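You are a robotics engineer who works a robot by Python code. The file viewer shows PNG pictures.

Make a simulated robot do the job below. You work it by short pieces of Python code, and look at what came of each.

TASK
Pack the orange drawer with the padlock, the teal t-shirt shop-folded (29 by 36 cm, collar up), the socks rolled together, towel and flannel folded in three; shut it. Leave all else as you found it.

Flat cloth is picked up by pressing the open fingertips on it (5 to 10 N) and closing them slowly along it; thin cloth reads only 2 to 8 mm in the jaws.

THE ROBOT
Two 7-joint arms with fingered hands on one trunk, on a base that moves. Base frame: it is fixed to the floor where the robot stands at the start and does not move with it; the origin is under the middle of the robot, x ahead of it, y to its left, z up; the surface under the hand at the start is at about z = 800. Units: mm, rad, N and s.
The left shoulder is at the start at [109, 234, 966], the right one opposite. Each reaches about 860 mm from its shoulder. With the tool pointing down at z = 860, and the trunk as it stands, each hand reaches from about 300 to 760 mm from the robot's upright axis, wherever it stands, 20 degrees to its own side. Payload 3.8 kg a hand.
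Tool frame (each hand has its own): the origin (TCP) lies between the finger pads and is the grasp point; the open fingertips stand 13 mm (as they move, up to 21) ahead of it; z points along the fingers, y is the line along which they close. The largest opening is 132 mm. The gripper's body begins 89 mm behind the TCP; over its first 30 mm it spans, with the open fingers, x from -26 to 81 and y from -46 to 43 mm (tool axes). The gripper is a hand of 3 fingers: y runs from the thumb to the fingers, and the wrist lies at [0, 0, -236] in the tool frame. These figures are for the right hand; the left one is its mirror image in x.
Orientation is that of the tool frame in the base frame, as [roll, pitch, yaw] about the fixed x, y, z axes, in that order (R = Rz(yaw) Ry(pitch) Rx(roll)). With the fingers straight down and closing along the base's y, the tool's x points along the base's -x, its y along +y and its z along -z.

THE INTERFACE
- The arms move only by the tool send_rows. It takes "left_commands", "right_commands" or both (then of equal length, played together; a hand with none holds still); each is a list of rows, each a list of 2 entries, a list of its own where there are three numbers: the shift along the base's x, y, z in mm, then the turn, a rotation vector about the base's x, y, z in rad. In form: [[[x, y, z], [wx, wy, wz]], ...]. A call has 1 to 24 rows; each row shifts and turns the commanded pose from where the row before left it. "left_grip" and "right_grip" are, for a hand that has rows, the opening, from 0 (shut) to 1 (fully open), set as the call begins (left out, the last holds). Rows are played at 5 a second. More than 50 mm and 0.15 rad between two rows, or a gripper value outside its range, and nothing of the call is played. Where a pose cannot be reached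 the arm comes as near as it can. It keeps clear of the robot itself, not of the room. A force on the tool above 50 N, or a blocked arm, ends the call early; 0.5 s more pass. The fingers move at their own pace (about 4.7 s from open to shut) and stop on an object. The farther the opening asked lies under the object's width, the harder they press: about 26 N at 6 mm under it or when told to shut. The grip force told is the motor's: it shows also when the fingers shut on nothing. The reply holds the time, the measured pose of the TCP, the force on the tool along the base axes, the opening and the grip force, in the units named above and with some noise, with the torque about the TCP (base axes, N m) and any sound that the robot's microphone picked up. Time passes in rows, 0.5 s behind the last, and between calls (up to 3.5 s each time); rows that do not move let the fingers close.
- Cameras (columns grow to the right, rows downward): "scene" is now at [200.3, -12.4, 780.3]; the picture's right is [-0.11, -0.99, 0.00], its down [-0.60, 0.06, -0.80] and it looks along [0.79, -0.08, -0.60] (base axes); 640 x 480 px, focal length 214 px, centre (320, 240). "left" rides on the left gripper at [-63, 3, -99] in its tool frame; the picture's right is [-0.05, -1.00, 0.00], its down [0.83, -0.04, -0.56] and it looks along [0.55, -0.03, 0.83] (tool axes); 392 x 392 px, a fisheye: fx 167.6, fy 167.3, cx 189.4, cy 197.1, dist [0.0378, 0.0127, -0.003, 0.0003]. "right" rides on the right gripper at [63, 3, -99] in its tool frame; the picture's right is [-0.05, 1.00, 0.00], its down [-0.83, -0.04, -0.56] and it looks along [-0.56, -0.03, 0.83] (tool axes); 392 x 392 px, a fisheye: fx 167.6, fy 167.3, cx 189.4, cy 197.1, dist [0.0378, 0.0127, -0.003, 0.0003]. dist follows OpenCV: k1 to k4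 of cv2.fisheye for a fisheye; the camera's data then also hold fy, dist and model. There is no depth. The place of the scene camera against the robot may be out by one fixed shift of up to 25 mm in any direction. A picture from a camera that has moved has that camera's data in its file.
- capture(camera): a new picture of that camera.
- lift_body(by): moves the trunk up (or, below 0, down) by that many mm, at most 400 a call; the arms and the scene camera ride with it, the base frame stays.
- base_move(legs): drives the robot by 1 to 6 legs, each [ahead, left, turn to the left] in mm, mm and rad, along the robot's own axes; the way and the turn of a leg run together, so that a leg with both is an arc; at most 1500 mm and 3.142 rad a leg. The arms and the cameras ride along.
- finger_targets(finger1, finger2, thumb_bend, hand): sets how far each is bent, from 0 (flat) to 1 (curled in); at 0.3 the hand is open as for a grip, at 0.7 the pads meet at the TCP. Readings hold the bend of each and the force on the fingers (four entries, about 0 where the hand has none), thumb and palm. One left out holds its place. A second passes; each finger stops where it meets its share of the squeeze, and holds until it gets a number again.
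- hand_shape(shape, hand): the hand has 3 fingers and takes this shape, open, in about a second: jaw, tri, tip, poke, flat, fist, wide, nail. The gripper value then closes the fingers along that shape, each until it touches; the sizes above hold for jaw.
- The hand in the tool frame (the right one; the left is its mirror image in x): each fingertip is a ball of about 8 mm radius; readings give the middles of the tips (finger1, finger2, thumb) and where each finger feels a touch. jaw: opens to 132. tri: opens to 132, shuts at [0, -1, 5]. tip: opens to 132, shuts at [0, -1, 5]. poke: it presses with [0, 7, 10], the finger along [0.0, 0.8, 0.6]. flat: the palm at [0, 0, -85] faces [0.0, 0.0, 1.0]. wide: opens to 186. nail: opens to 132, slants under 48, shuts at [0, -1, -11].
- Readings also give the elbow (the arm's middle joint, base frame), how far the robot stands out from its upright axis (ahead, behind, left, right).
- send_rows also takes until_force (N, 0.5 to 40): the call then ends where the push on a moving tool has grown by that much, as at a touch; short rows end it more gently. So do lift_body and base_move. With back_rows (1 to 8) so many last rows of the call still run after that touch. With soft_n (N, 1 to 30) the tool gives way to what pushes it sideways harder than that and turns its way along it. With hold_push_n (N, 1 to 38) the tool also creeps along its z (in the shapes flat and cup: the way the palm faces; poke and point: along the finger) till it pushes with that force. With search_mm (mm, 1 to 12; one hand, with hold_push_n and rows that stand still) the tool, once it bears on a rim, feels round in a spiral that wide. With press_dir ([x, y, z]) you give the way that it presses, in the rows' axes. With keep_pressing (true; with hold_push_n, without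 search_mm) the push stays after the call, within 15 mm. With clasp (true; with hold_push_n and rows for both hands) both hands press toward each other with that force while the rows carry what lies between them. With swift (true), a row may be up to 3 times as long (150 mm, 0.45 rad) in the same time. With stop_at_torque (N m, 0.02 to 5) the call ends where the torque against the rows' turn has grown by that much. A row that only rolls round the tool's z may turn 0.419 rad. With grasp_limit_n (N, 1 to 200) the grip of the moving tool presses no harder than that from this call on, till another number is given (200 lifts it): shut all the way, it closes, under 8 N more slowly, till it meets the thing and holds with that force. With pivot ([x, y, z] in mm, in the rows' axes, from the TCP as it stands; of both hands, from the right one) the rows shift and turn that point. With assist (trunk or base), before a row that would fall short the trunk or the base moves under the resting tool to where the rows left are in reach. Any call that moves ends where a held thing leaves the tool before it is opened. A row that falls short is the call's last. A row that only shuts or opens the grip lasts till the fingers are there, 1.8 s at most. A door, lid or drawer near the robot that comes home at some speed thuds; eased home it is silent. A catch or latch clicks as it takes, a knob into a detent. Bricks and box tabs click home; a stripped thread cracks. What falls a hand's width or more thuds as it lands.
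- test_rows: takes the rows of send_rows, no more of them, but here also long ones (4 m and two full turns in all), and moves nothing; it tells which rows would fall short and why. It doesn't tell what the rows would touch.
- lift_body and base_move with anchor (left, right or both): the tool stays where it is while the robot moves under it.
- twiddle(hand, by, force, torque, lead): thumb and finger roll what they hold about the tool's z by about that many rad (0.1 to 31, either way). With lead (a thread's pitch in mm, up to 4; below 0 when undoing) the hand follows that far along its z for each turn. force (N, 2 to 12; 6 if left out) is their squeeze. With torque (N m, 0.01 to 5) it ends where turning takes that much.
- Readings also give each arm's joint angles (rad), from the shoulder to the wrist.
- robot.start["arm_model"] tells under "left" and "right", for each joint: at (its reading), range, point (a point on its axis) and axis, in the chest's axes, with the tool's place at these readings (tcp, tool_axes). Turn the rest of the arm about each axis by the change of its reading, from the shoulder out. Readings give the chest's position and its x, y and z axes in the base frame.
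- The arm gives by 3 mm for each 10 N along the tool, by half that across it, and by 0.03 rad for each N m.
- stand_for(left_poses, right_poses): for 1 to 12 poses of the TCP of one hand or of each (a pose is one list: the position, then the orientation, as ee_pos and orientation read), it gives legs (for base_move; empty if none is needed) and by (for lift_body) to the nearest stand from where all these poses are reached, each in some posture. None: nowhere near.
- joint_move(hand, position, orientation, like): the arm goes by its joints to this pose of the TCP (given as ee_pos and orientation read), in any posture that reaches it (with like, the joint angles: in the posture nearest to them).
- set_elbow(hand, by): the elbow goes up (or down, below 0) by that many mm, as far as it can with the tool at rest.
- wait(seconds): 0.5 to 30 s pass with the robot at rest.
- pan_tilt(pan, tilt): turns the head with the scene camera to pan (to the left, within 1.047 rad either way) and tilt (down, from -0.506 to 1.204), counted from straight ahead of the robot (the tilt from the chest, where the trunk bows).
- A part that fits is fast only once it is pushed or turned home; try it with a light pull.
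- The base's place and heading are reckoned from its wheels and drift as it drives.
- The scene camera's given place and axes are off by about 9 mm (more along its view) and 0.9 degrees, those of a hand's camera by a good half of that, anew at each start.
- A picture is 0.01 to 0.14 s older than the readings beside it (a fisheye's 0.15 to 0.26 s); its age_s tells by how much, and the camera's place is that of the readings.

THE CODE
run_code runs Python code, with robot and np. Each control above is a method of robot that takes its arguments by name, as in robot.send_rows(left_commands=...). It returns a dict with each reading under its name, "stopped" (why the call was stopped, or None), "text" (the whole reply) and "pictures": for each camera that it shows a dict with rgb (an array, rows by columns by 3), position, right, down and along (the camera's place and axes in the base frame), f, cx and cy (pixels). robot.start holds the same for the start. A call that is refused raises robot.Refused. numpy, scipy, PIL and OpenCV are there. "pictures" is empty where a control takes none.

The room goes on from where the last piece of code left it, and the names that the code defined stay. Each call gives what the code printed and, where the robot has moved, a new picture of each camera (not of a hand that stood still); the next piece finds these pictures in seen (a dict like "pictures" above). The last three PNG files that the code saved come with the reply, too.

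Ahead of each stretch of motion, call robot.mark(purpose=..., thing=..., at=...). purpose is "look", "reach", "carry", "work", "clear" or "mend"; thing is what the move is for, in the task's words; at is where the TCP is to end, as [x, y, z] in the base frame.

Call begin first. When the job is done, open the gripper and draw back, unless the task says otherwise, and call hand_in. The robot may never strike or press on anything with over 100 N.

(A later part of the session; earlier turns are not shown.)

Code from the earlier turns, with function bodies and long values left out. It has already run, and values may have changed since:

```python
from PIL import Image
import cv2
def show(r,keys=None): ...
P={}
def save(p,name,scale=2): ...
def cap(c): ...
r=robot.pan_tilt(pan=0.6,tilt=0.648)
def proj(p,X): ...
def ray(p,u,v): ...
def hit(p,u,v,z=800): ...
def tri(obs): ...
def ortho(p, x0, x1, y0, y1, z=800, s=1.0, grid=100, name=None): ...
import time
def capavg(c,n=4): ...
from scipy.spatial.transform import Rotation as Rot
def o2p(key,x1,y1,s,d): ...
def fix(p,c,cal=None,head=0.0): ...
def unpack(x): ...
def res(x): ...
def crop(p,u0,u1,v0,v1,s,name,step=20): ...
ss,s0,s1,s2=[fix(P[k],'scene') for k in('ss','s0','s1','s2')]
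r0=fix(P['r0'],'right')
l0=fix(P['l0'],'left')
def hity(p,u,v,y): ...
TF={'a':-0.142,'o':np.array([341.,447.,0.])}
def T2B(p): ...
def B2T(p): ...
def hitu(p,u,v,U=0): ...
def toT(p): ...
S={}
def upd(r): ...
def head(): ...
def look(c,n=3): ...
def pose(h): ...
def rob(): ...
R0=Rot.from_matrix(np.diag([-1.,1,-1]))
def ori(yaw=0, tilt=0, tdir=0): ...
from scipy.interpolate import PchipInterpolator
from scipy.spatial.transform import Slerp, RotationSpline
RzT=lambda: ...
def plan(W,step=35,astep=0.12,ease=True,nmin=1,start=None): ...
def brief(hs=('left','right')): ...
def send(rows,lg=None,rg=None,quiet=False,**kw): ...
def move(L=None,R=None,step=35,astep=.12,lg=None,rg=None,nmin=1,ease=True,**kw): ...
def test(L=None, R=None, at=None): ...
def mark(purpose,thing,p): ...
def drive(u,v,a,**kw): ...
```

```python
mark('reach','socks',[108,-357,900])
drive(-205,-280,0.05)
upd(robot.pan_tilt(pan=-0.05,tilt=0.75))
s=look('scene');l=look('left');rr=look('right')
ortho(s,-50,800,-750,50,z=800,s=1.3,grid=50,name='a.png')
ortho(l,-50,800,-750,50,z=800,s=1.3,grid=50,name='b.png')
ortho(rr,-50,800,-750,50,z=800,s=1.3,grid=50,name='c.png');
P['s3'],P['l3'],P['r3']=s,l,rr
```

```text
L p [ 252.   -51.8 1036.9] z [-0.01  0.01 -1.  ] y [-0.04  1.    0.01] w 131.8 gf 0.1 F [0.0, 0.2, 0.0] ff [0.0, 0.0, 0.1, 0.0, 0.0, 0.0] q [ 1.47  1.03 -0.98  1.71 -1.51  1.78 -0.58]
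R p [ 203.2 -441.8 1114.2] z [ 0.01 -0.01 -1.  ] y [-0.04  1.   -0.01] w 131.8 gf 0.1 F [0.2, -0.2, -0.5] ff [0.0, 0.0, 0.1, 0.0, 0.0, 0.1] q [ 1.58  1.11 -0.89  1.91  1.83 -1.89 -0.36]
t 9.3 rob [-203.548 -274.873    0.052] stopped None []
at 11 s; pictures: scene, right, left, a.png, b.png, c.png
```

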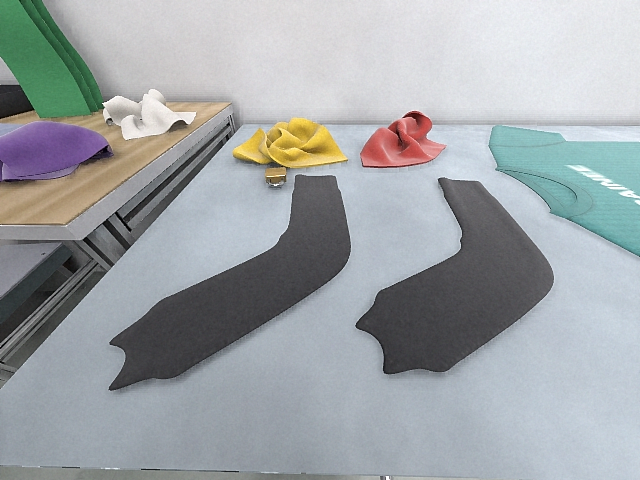

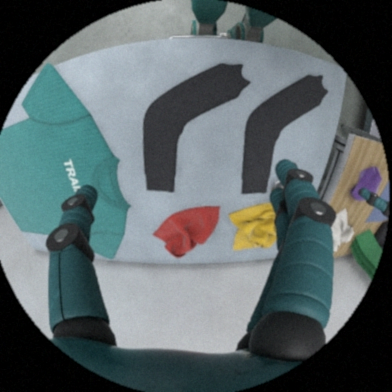

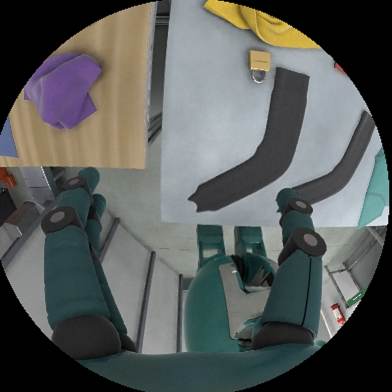

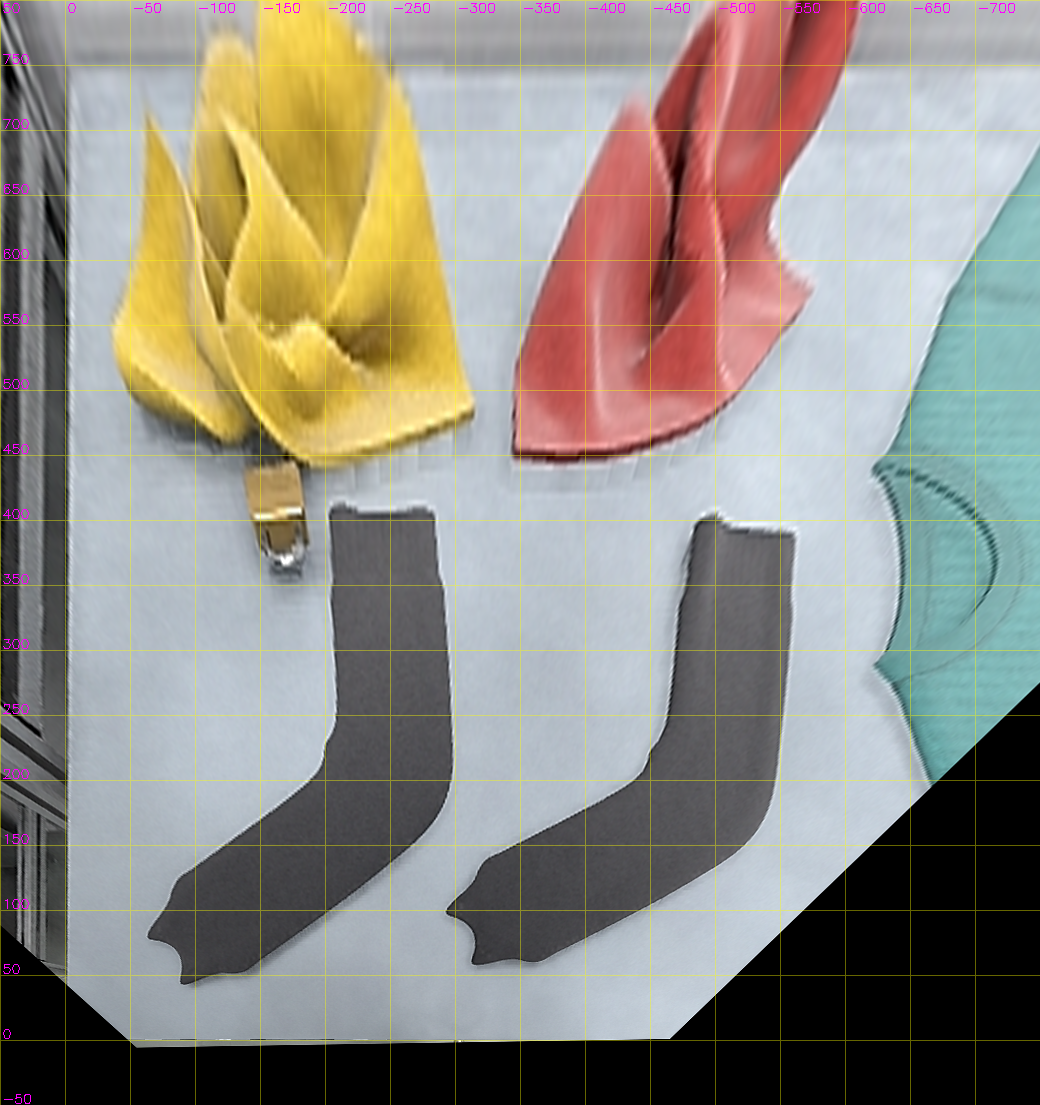

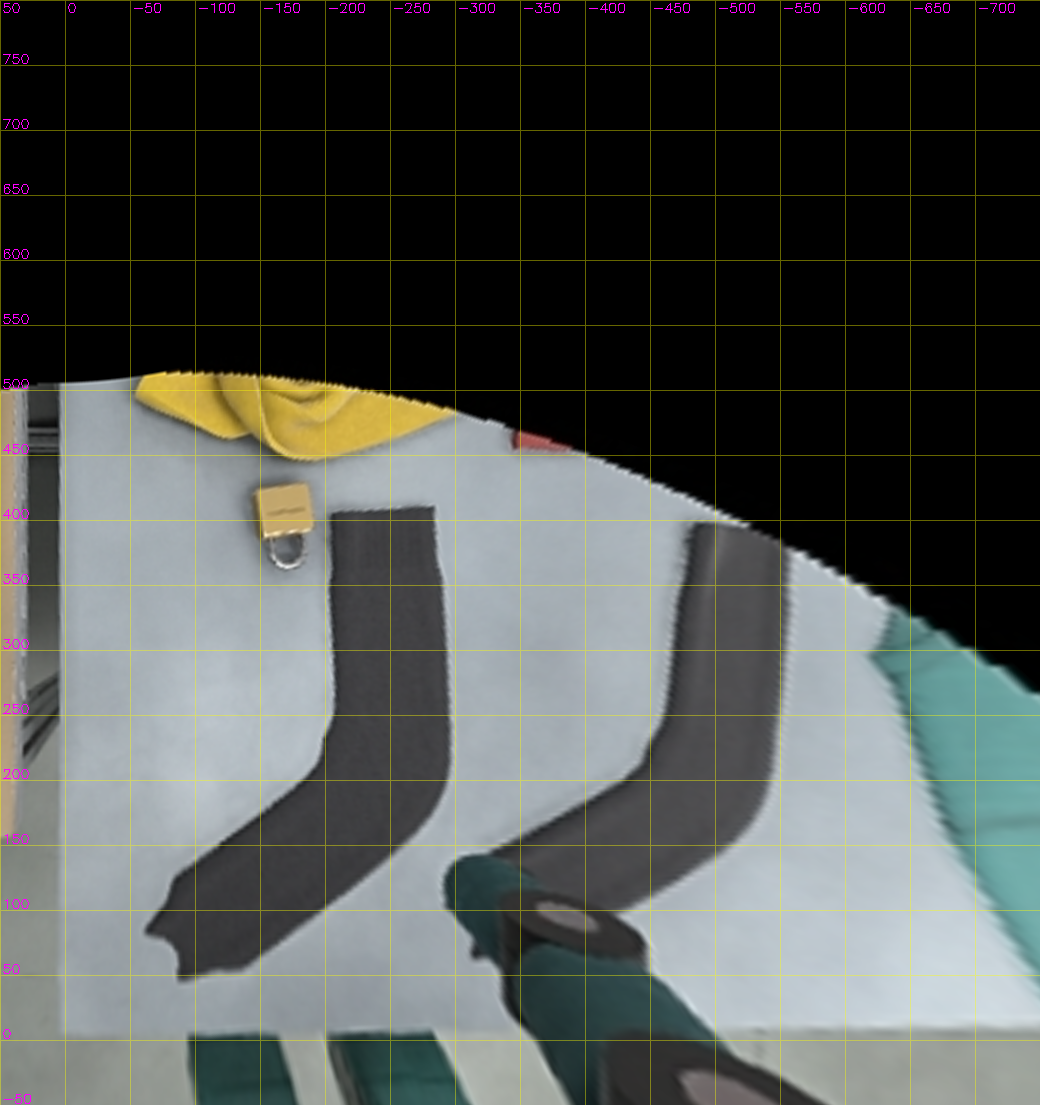

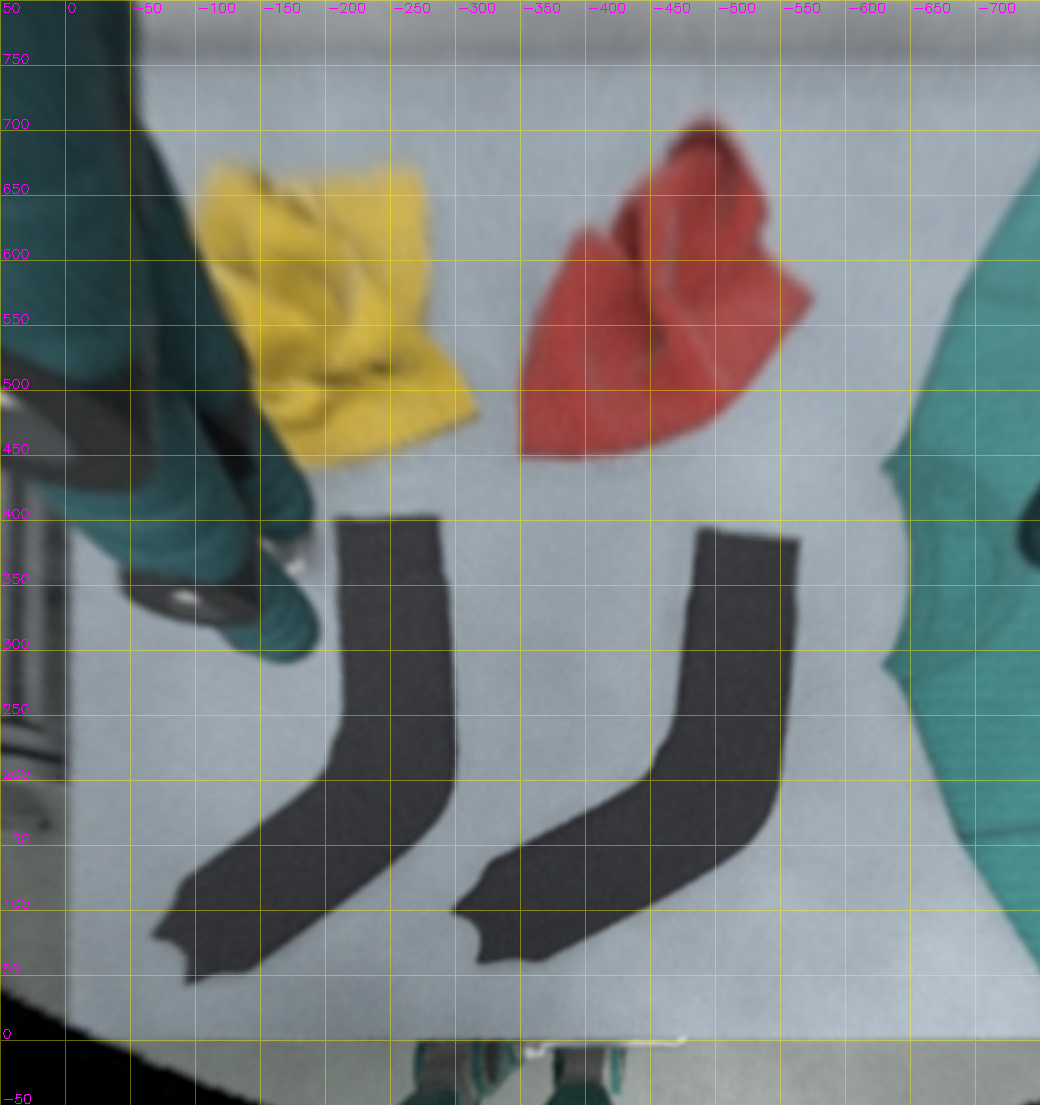

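```python
mark('reach','socks',[106,-353,818])
t=time.time()
move(L=[([115,-335,900],ori(.45)),([106,-353,832],ori(.49))],R=[([340,-515,910],ori(np.pi/2-.2)),([347,-519,832],ori(np.pi/2-.09))],lg=.42,rg=.42,step=30)
print(S['left_fingertips'],S['right_fingertips'],time.time()-t)
Z=[[0,0,0],[0,0,0]]
def still(n,hs,**kw): return send({h:[Z]*n for h in hs},**kw)
still(6,['left','right'],hold_push_n=6)
print(S['left_fingertips'],S['right_fingertips'],time.time()-t)
```

```text
L p [ 106.4 -353.4  831.6] z [-0. -0. -1.] y [-0.47  0.88  0.  ] w 54.1 gf 0.0 F [0.0, 0.1, 0.3] ff [0.0, 0.0, 0.0, 0.0, 0.0, 0.1] q [ 1.44  0.24 -1.42  1.7  -1.85  1.47  0.62]
R p [ 346.7 -519.3  831.5] z [-0. -0. -1.] y [-1.    0.09  0.  ] w 55.6 gf 0.0 F [0.2, -0.1, 0.1] ff [0.0, 0.1, 0.0, 0.1, 0.1, 0.0] q [ 1.24  0.9  -1.19  1.28  1.43 -1.4  -2.38]
t 14.4 rob [-203.562 -274.774    0.052] stopped None ["left joints allow a turn about the tool's z of: [3.665, -2.618]", "right joints allow a turn about the tool's z of: [5.411, -0.524]"]
[[-12.2, 34.8, 4.9], [11.7, 34.9, 4.2], [0.6, -35.6, 4.3]] [[11.6, 36.3, 5.2], [-12.5, 36.0, 4.5], [0.1, -37.0, 4.2]] 1.5135078430175781
L p [ 106.1 -353.3  818.1] z [-0. -0. -1.] y [-0.47  0.88  0.  ] w 54.1 gf 0.1 F [0.1, -0.1, 0.1] ff [0.0, 0.1, 0.0, 0.1, 0.0, 0.1] q [ 1.42  0.23 -1.44  1.68 -1.87  1.45  0.62]
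R p [ 347.  -519.1  816.9] z [-0. -0. -1.] y [-1.    0.09  0.  ] w 55.6 gf 0.0 F [-0.2, -0.1, 0.0] ff [0.0, 0.0, 0.0, 0.0, 0.0, 0.1] q [ 1.22  0.88 -1.19  1.25  1.41 -1.37 -2.39]
t 15.9 rob [-203.562 -274.774    0.052] stopped None ["left joints allow a turn about the tool's z of: [3.665, -2.793]", "right joints allow a turn about the tool's z of: [5.411, -0.524]"]
[[-12.2, 34.8, 4.9], [11.7, 34.9, 4.2], [0.6, -35.6, 4.3]] [[11.6, 36.3, 5.2], [-12.5, 36.0, 4.5], [0.1, -37.0, 4.2]] 2.6971218585968018
at 16 s; pictures: scene, right, left
```

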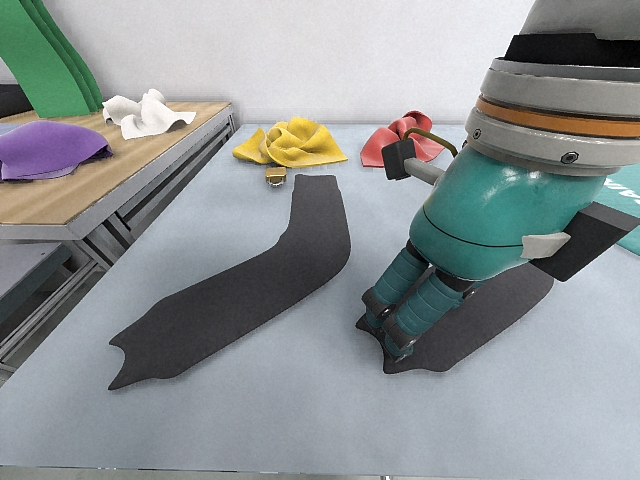

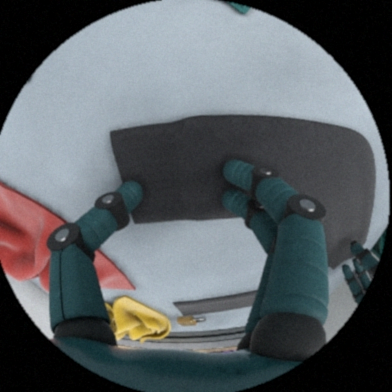

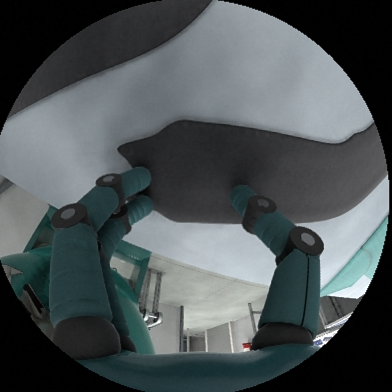

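```python
still(7,['left','right'],hold_push_n=6)
still(11,['left','right'],hold_push_n=6,lg=0,rg=0)
print(S['left_fingertips'],S['right_fingertips'])
```

```text
L p [ 105.6 -353.3  810.9] z [-0.  0. -1.] y [-0.47  0.88  0.  ] w 55.6 gf 0.0 F [0.4, -0.2, 5.5] ff [0.0, 0.0, 0.0, 0.0, 0.0, 0.1] q [ 1.41  0.23 -1.45  1.67 -1.88  1.44  0.61]
R p [ 347.1 -518.9  814.5] z [-0. -0. -1.] y [-1.    0.09  0.  ] w 55.1 gf 0.0 F [-0.9, -0.8, 5.7] ff [0.1, 0.0, 0.1, 0.0, 0.0, 0.0] q [ 1.22  0.88 -1.19  1.25  1.41 -1.37 -2.39]
t 17.8 rob [-203.562 -274.774    0.052] stopped None ["left joints allow a turn about the tool's z of: [3.665, -2.793]", "right joints allow a turn about the tool's z of: [6.283, -0.524]"]
L p [ 106.8 -353.3  809.6] z [-0. -0. -1.] y [-0.47  0.88 -0.  ] w 4.4 gf 26.0 F [1.1, -0.1, 5.4] ff [0.0, 0.1, 0.0, 0.0, 0.0, 0.1] q [ 1.41  0.23 -1.45  1.67 -1.89  1.44  0.61]
R p [ 346.5 -518.4  814.9] z [-0.  0. -1.] y [-1.    0.09  0.  ] w 0.0 gf 26.0 F [-0.9, 1.0, 6.2] ff [0.0, 0.0, 0.1, 0.1, 0.0, 0.0] q [ 1.21  0.88 -1.19  1.25  1.41 -1.37 -2.39]
t 23.7 rob [-203.562 -274.774    0.052] stopped None ["left joints allow a turn about the tool's z of: [3.665, -2.793]", "right joints allow a turn about the tool's z of: [6.283, -0.524]"]
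[[-12.4, -4.2, 2.1], [11.6, -4.0, 2.6], [0.5, -16.4, 1.6]] [[12.0, 9.6, 5.1], [-12.0, 11.3, 6.0], [0.3, -3.9, 4.2]]
at 24 s; pictures: scene, right, left
```

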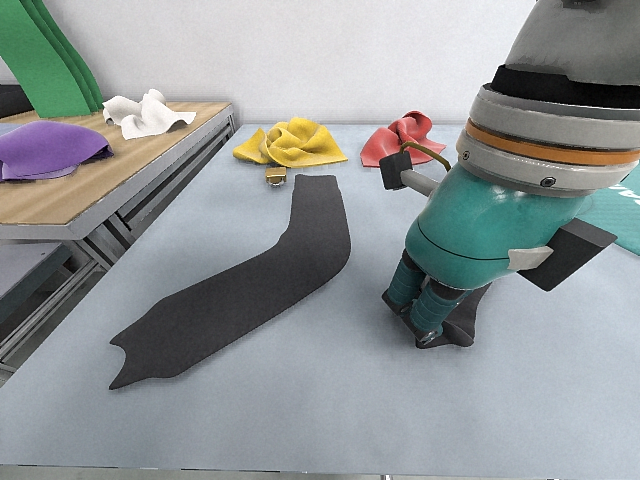

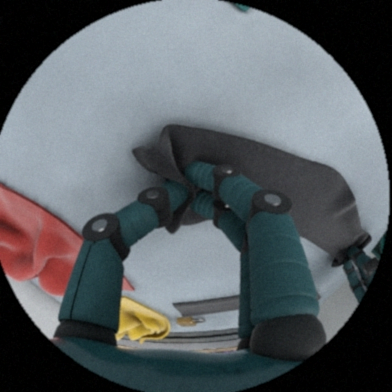

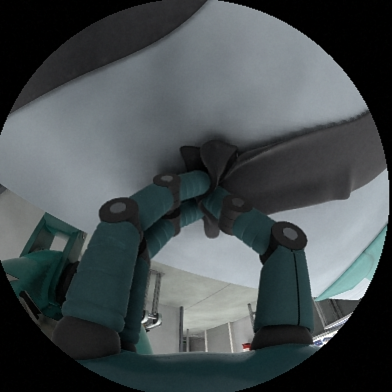

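```python
mark('carry','socks',[96,-120,822])
t=time.time()
move(L=[([108,-345,850],ori(.49)),([106,-240,880],ori(.55))],R=[([345,-512,854],ori(np.pi/2-.09)),([352,-385,884],ori(np.pi/2-.03))],step=20)
print(time.time()-t)
def views(n=2,cs=('scene','left','right')):
    global V
    V={c:look(c,n) for c in cs}
    return V
def both(name='h.png',s=2):
    ims=[cv2.resize(V[c]['rgb'],None,fx=s,fy=s,interpolation=cv2.INTER_CUBIC) for c in('left','right')]
    Image.fromarray(np.hstack(ims)).save(name)
views();both()
```

```text
L p [ 105.7 -240.7  877.8] z [ 0.    0.01 -1.  ] y [-0.52  0.85  0.  ] w 3.9 gf 25.4 F [0.3, -0.2, 0.0] ff [0.1, 0.0, 0.0, 0.0, 0.0, 0.0] q [ 1.42  0.6  -1.35  2.06 -1.79  1.52  0.67]
R p [ 352.3 -385.9  881.4] z [ 0. -0. -1.] y [-1.    0.03 -0.  ] w 0.0 gf 26.1 F [-0.1, 0.1, -0.3] ff [0.1, 0.1, 0.0, 0.0, 0.0, 0.0] q [ 1.4   0.66 -1.2   1.22  1.43 -1.5  -2.24]
t 27.5 rob [-203.562 -274.774    0.052] stopped None ["left joints allow a turn about the tool's z of: [3.665, -2.443]", "right joints allow a turn about the tool's z of: [5.585, -0.698]"]
12.944585084915161
at 28 s; pictures: scene, right, left, h.png
```

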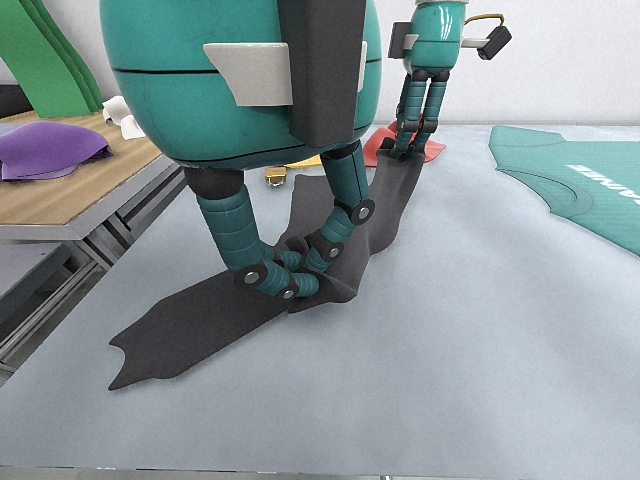

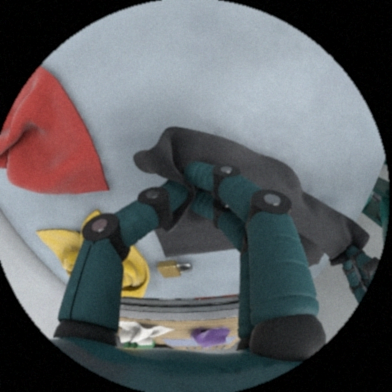

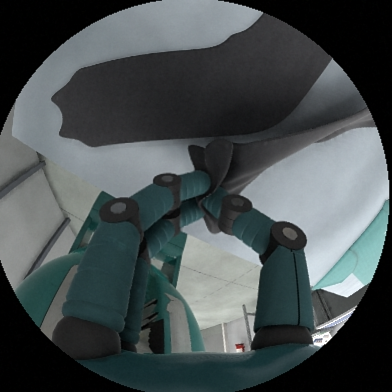

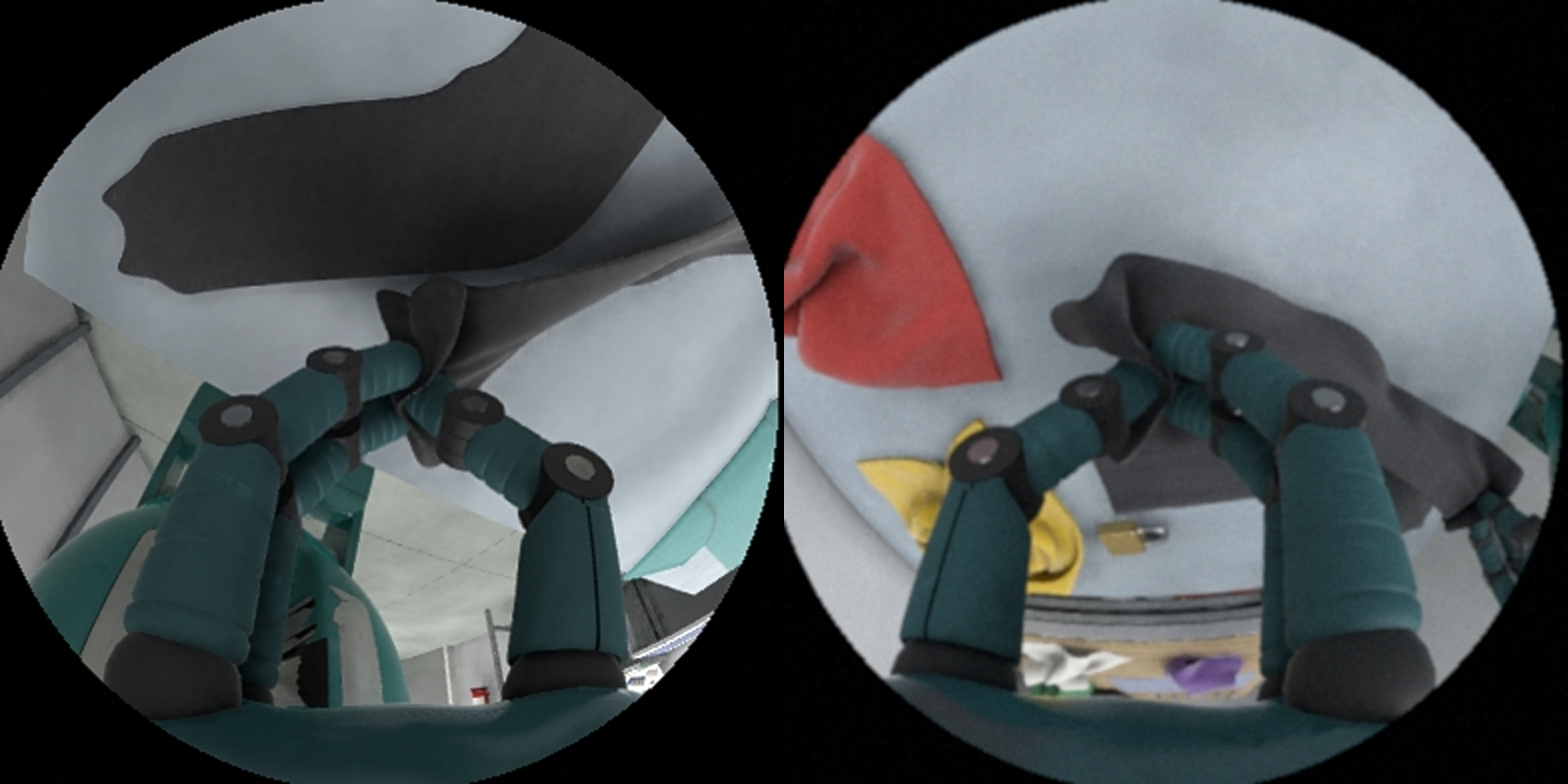

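```python
mark('carry','socks',[110,-140,822])
move(L=[([108,-170,862],ori(.6)),([110,-140,823],ori(.62))],R=[([338,-280,866],ori(np.pi/2)),([331,-246,826],ori(np.pi/2+.02))],step=18)
mark('clear','socks',[90,-110,900])
move(L=[[94,-118,823]],R=[[358,-246,826]],lg=.45,rg=.45,nmin=10,ease=False)
move(L=[[90,-112,870],([60,-70,930],ori(.62))],R=[[358,-250,880],([330,-330,990],ori(np.pi/2))],step=30)
views();both()
ortho(V['scene'],0,500,-450,0,z=806,s=2,grid=50,name='a.png')
ortho(V['right'],0,500,-450,0,z=806,s=2,grid=50,name='b.png');
```

```text
L p [ 109.6 -140.2  822.5] z [-0.   -0.01 -1.  ] y [-0.58  0.82 -0.  ] w 3.9 gf 26.0 F [-0.1, -0.2, 0.3] ff [0.1, 0.0, 0.0, 0.0, 0.0, 0.0] q [ 1.24  0.88 -1.4   2.15 -1.92  1.4   0.55]
R p [ 331.1 -246.   825.9] z [ 0.  0. -1.] y [-1.   -0.02 -0.  ] w 0.0 gf 26.1 F [0.3, 0.1, 0.3] ff [0.1, 0.0, 0.0, 0.1, 0.0, 0.0] q [ 1.43  0.27 -1.24  0.92  1.33 -1.43 -2.19]
t 30.3 rob [-203.562 -274.774    0.052] stopped None ["left joints allow a turn about the tool's z of: [3.665, -2.793]", "right joints allow a turn about the tool's z of: [5.934, -0.698]"]
L p [  94.2 -117.9  823. ] z [-0.   -0.01 -1.  ] y [-0.58  0.82 -0.  ] w 59.3 gf 0.0 F [0.1, 0.1, 0.2] ff [0.0, 0.1, 0.0, 0.0, 0.0, 0.1] q [ 1.21  0.96 -1.4   2.23 -1.94  1.39  0.54]
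R p [ 358.6 -245.5  825.6] z [ 0.  0. -1.] y [-1.   -0.02 -0.  ] w 59.3 gf 0.1 F [0.2, -0.4, 0.0] ff [0.0, 0.0, 0.1, 0.1, 0.0, 0.1] q [ 1.47  0.18 -1.22  0.66  1.35 -1.41 -2.35]
t 32.7 rob [-203.562 -274.774    0.052] stopped None ["left joints allow a turn about the tool's z of: [3.665, -2.793]", "right joints allow a turn about the tool's z of: [5.411, -0.524]"]
L p [ 60.5 -69.1 930.3] z [-0. -0. -1.] y [-0.58  0.81 -0.  ] w 59.3 gf 0.1 F [0.0, 0.1, 0.2] ff [0.0, 0.0, 0.0, 0.0, 0.1, 0.1] q [ 1.34  1.26 -1.24  2.48 -1.65  1.45  0.52]
R p [ 330.2 -330.8  990. ] z [-0.  0. -1.] y [-1.   -0.01  0.  ] w 59.3 gf 0.2 F [0.0, -0.1, -0.4] ff [0.0, 0.0, 0.0, 0.0, 0.0, 0.0] q [ 1.56  0.62 -1.09  1.28  1.5  -1.7  -2.14]
t 34.8 rob [-203.562 -274.774    0.052] stopped None ["left joints allow a turn about the tool's z of: [3.491, -2.443]", "right joints allow a turn about the tool's z of: [5.236, -0.873]"]
at 35 s; pictures: scene, right, left, h.png, a.png, b.png
```

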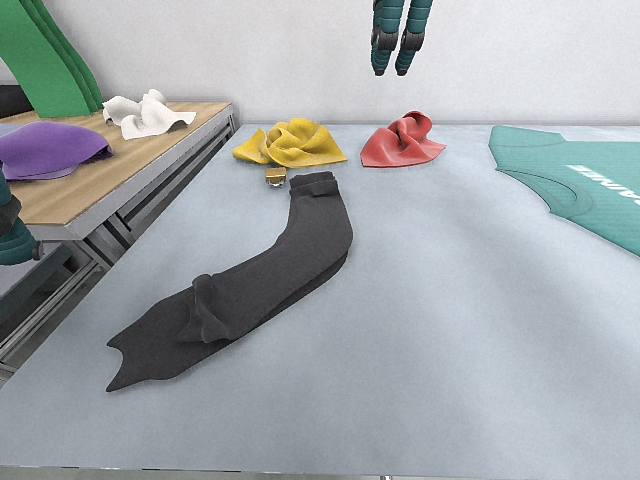

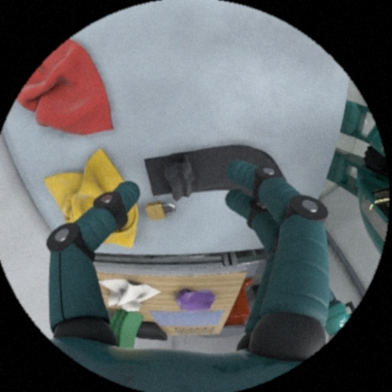

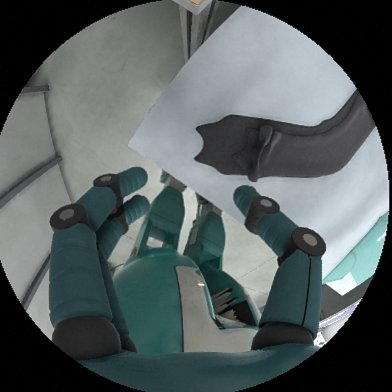

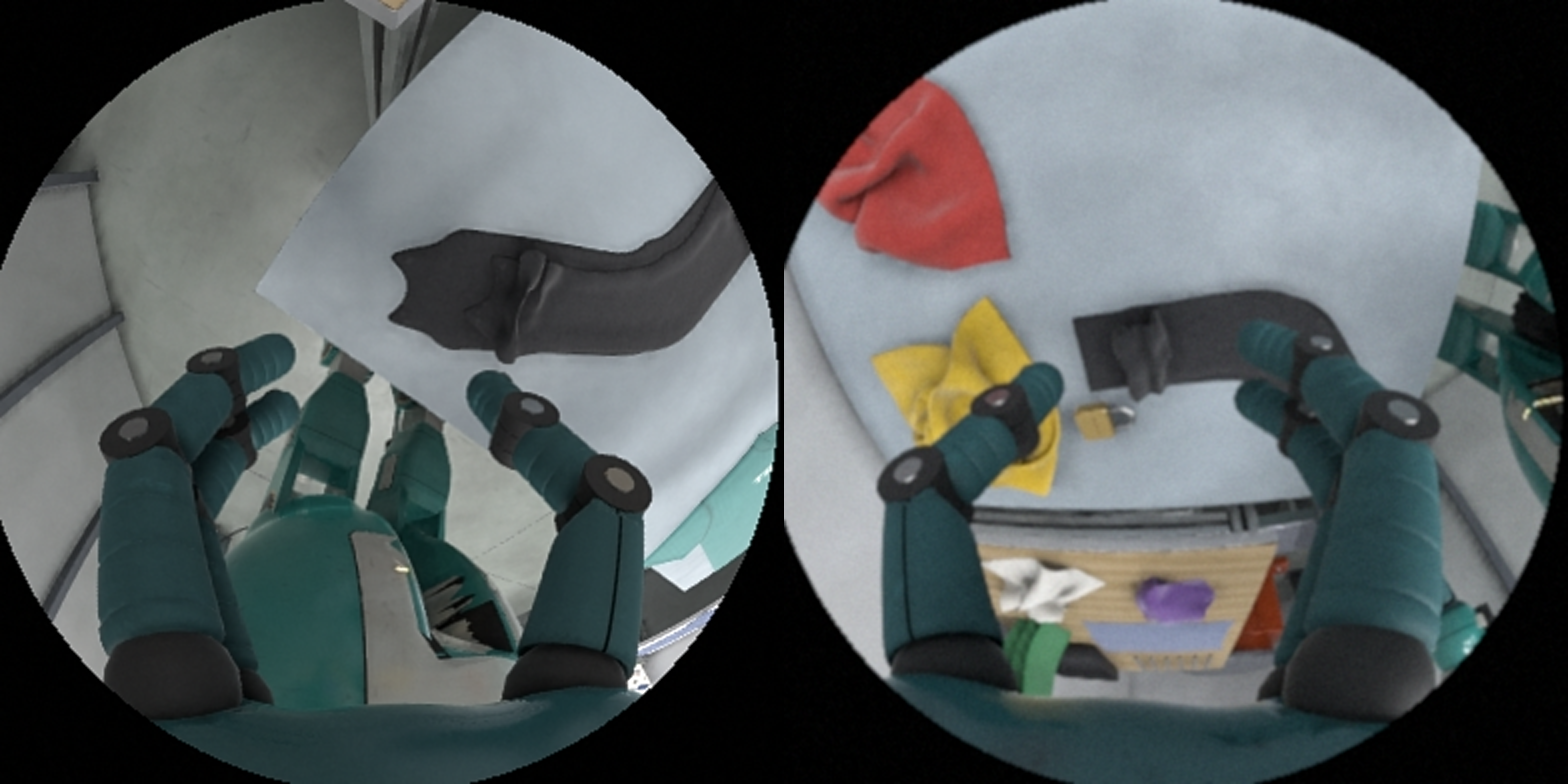

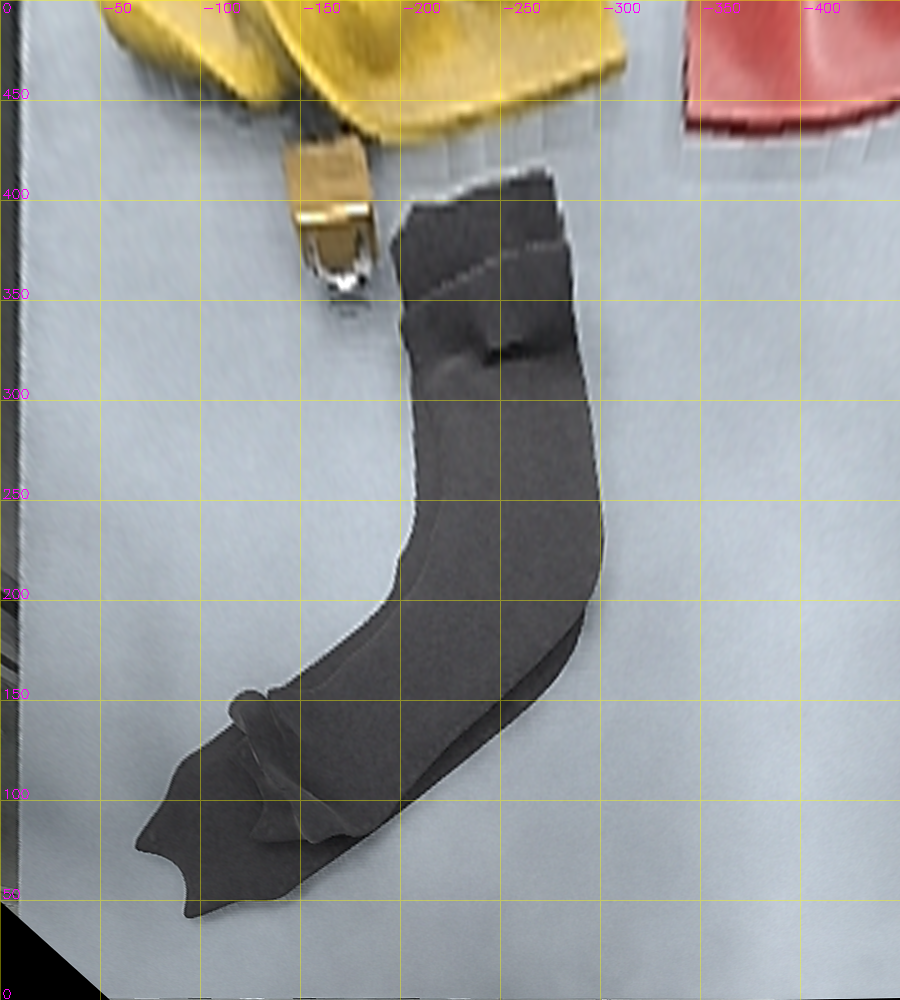

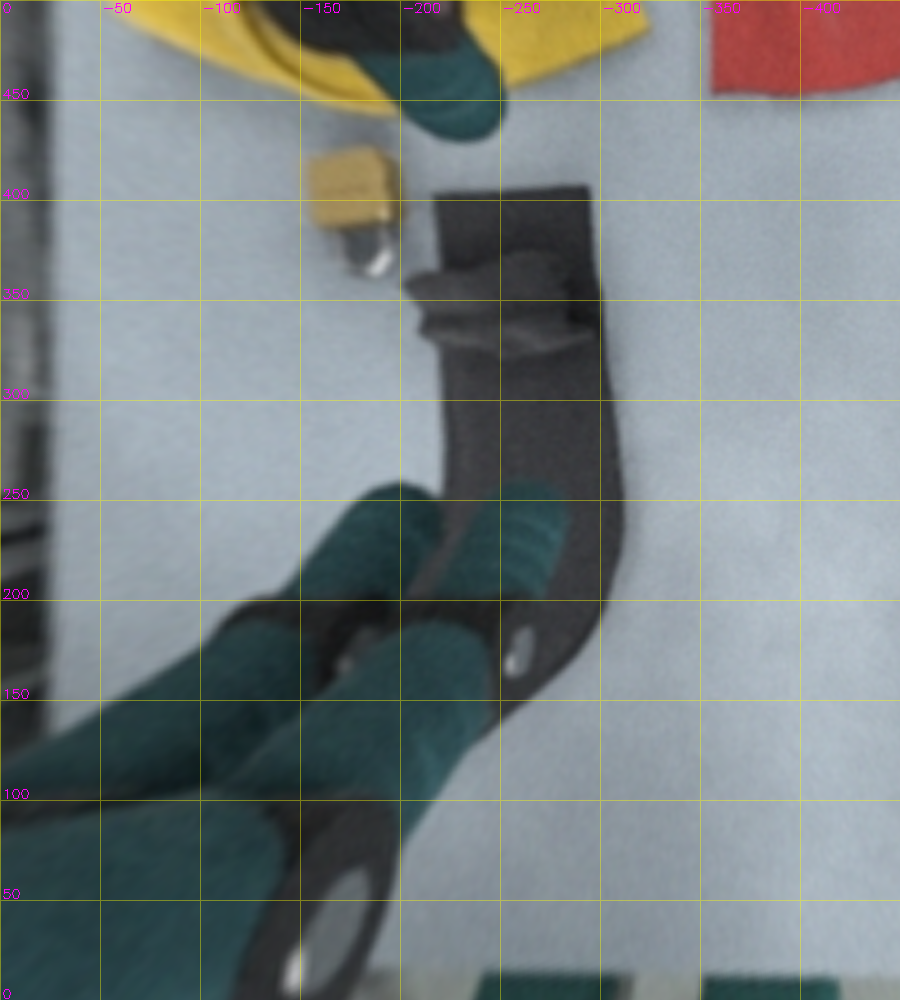

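```python
V['scene']=look('scene',5)
crop(V['scene'],90,330,230,410,5,'a.png')
crop(V['left'],180,340,90,210,7,'b.png')
ortho(V['left'],0,250,-300,0,z=804,s=3.5,grid=25,name='c.png');
```

```text
at 35 s; pictures: a.png, b.png, c.png
```

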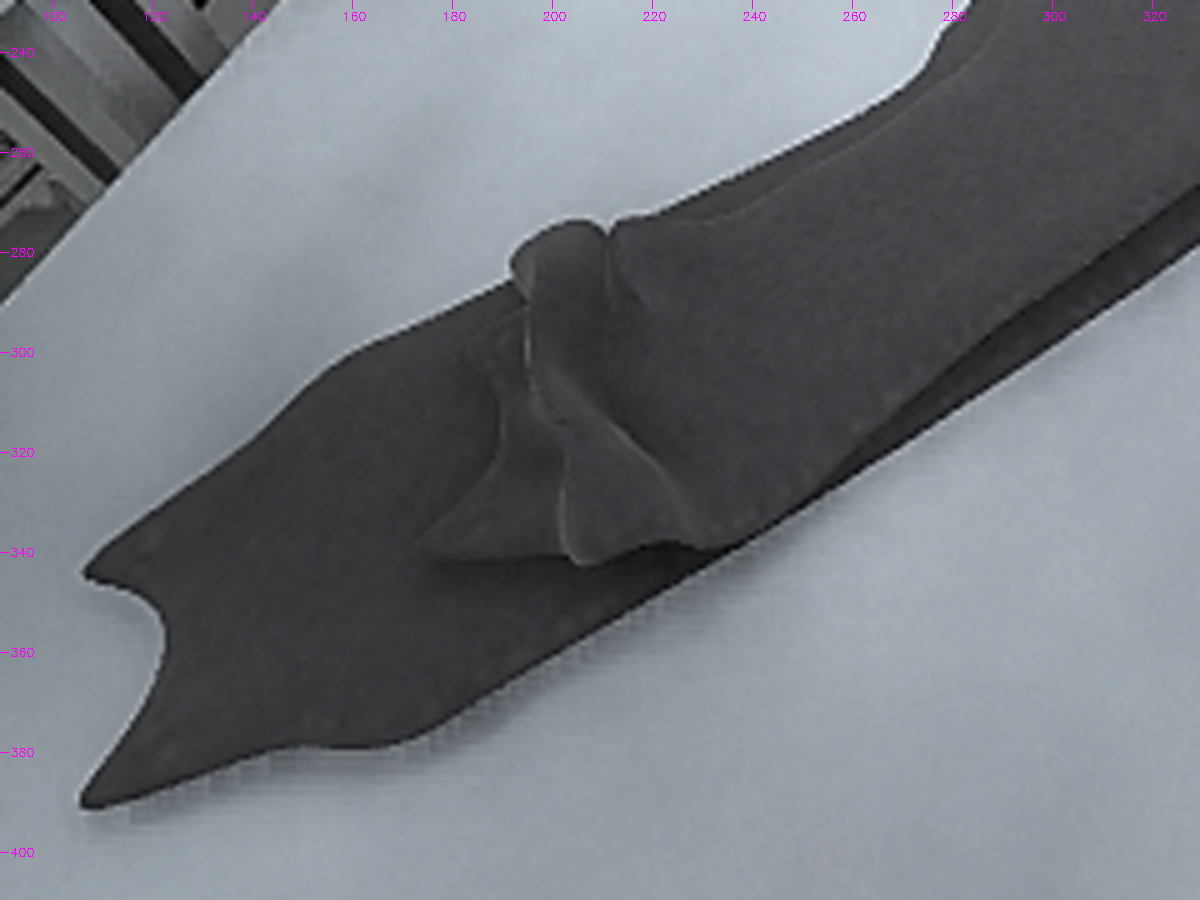

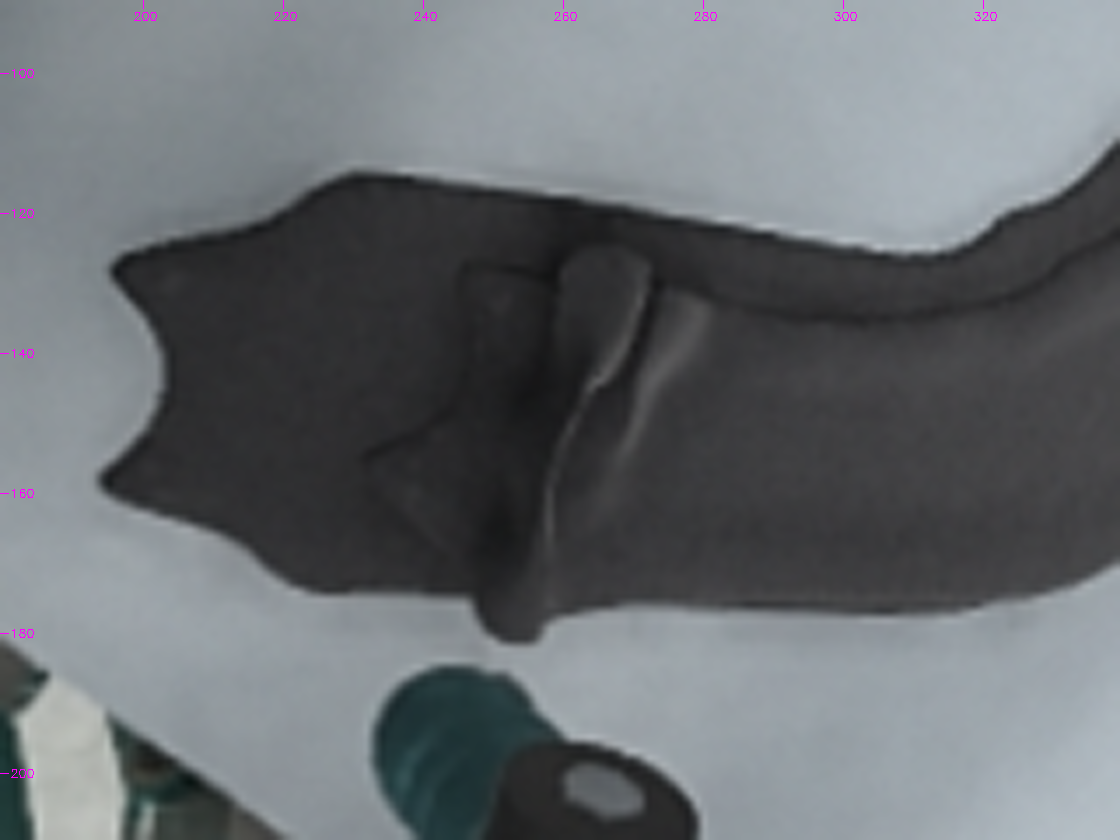

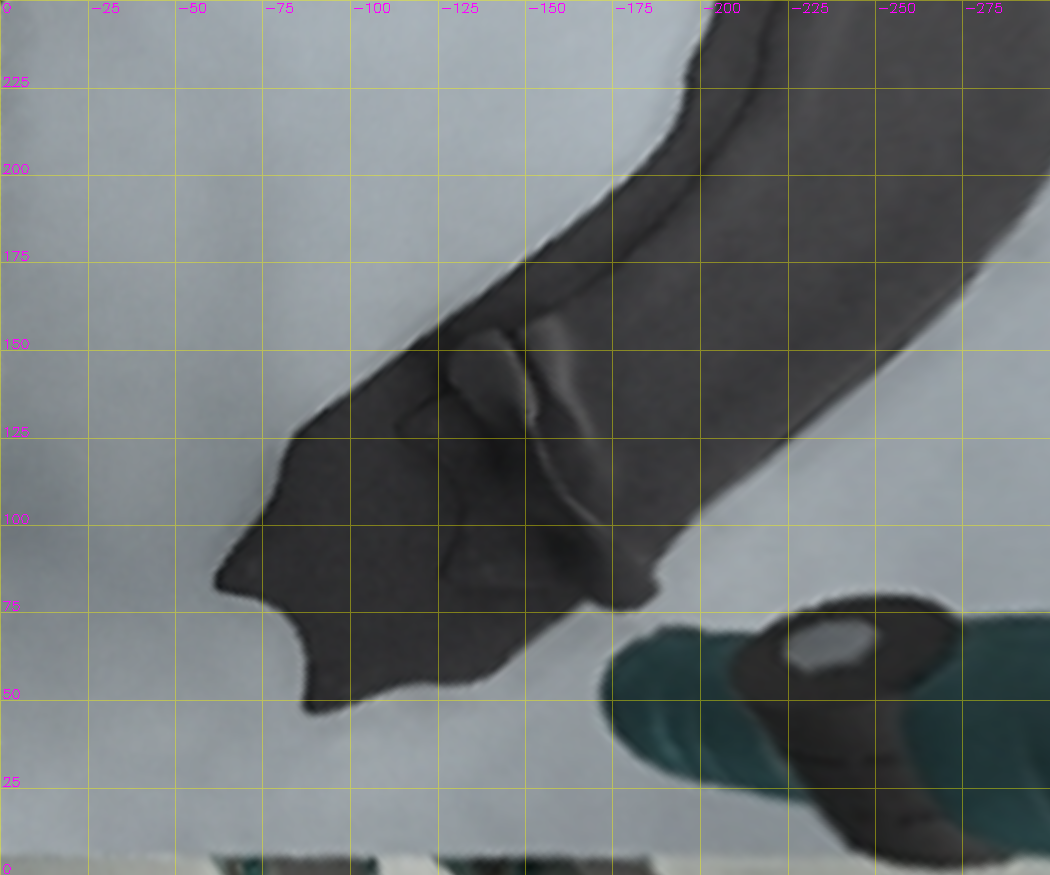

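```python
d1=np.array([.59,-.81,0]);hd1=np.arctan2(d1[1],d1[0]);toe=np.array([63,-76,0.])
def at(s,z,o=None,d=None): return (toe if o is None else o)+s*(d1 if d is None else d)+np.array([0,0,z])
test(L=[(at(38,812),ori(.63,.06,hd1)),(at(80,850),ori(.63,-.3,hd1)),(at(150,835),ori(.63,-.7,hd1)),(at(150,835),ori(.63,-.9,hd1))])
mark('reach','socks',at(38,812))
move(L=[(at(36,850),ori(.63,.06,hd1)),at(38,820)],lg=.46,step=25)
still(7,['left'],hold_push_n=6)
views(cs=('scene','left'))
crop(V['left'],90,300,110,270,5,'a.png')
```

```text
left hand would fall short: row 3, 4 (row 3: the arm would meet the other arm; short by 13.0 mm and 0.07 rad; the last pose is in reach with the trunk moved by -50.0 mm; with assist the robot looks for a place from which the rows are in reach)
L p [  85.4 -106.7  819.3] z [ 0.03 -0.04 -1.  ] y [-0.59  0.8  -0.06] w 59.8 gf 0.0 F [0.1, 0.0, 0.4] ff [0.0, 0.0, 0.0, 0.1, 0.0, 0.0] q [ 1.16  1.03 -1.4   2.29 -2.01  1.33  0.56]
t 36.6 rob [-203.562 -274.774    0.052] stopped None ["left joints allow a turn about the tool's z of: [4.189, -2.793]"]
L p [  84.8 -107.9  812.6] z [ 0.03 -0.04 -1.  ] y [-0.59  0.8  -0.05] w 60.3 gf 0.1 F [-1.1, 0.3, 5.4] ff [2.5, 1.1, 0.1, 0.0, 0.0, 0.1] q [ 1.15  1.02 -1.41  2.28 -2.03  1.33  0.56]
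t 38.3 rob [-203.562 -274.774    0.052] stopped None ["left joints allow a turn about the tool's z of: [4.189, -2.793]"]
at 38 s; pictures: scene, left, a.png
```

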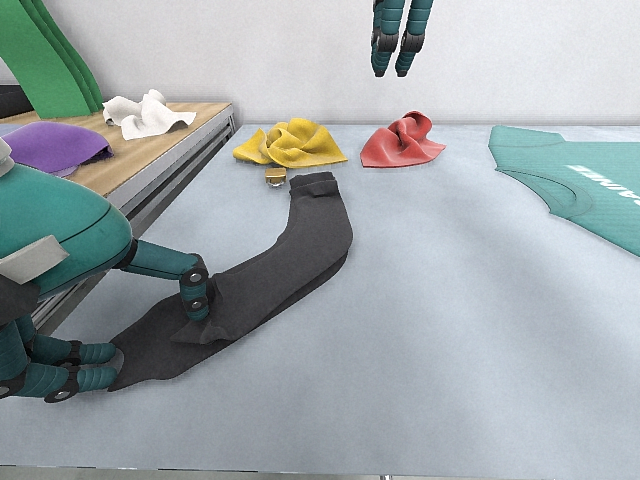

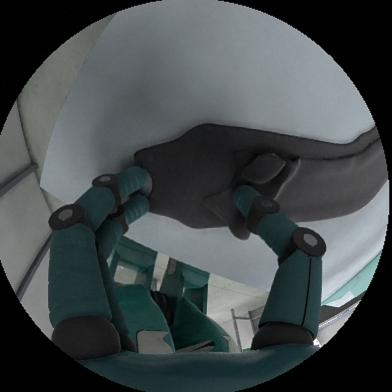

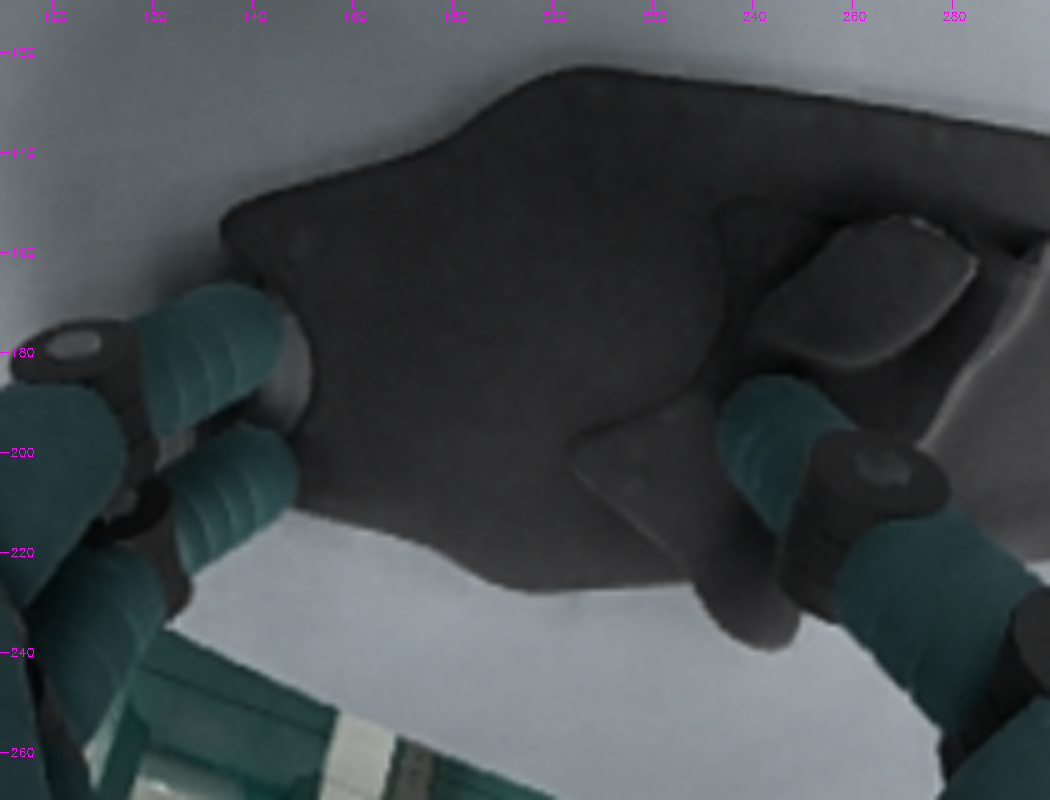

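```python
still(12,['left'],hold_push_n=6,lg=0)
print(S['left_fingertips'])
views(cs=('scene','left'))
crop(V['left'],90,300,110,270,5,'a.png')
crop(V['scene'],40,330,230,430,4,'b.png')
```

```text
L p [  85.7 -107.9  811.6] z [ 0.04 -0.05 -1.  ] y [-0.59  0.81 -0.06] w 0.0 gf 26.2 F [-0.2, 0.1, 5.6] ff [0.1, 0.0, 0.0, 0.1, 0.0, 0.1] q [ 1.14  1.02 -1.41  2.28 -2.04  1.32  0.56]
t 43.1 rob [-203.562 -274.774    0.052] stopped None ["left joints allow a turn about the tool's z of: [4.189, -2.793]"]
[[-11.6, 1.8, 4.5], [11.7, 3.2, 4.7], [-0.3, -11.3, 4.3]]
at 43 s; pictures: scene, left, a.png, b.png
```

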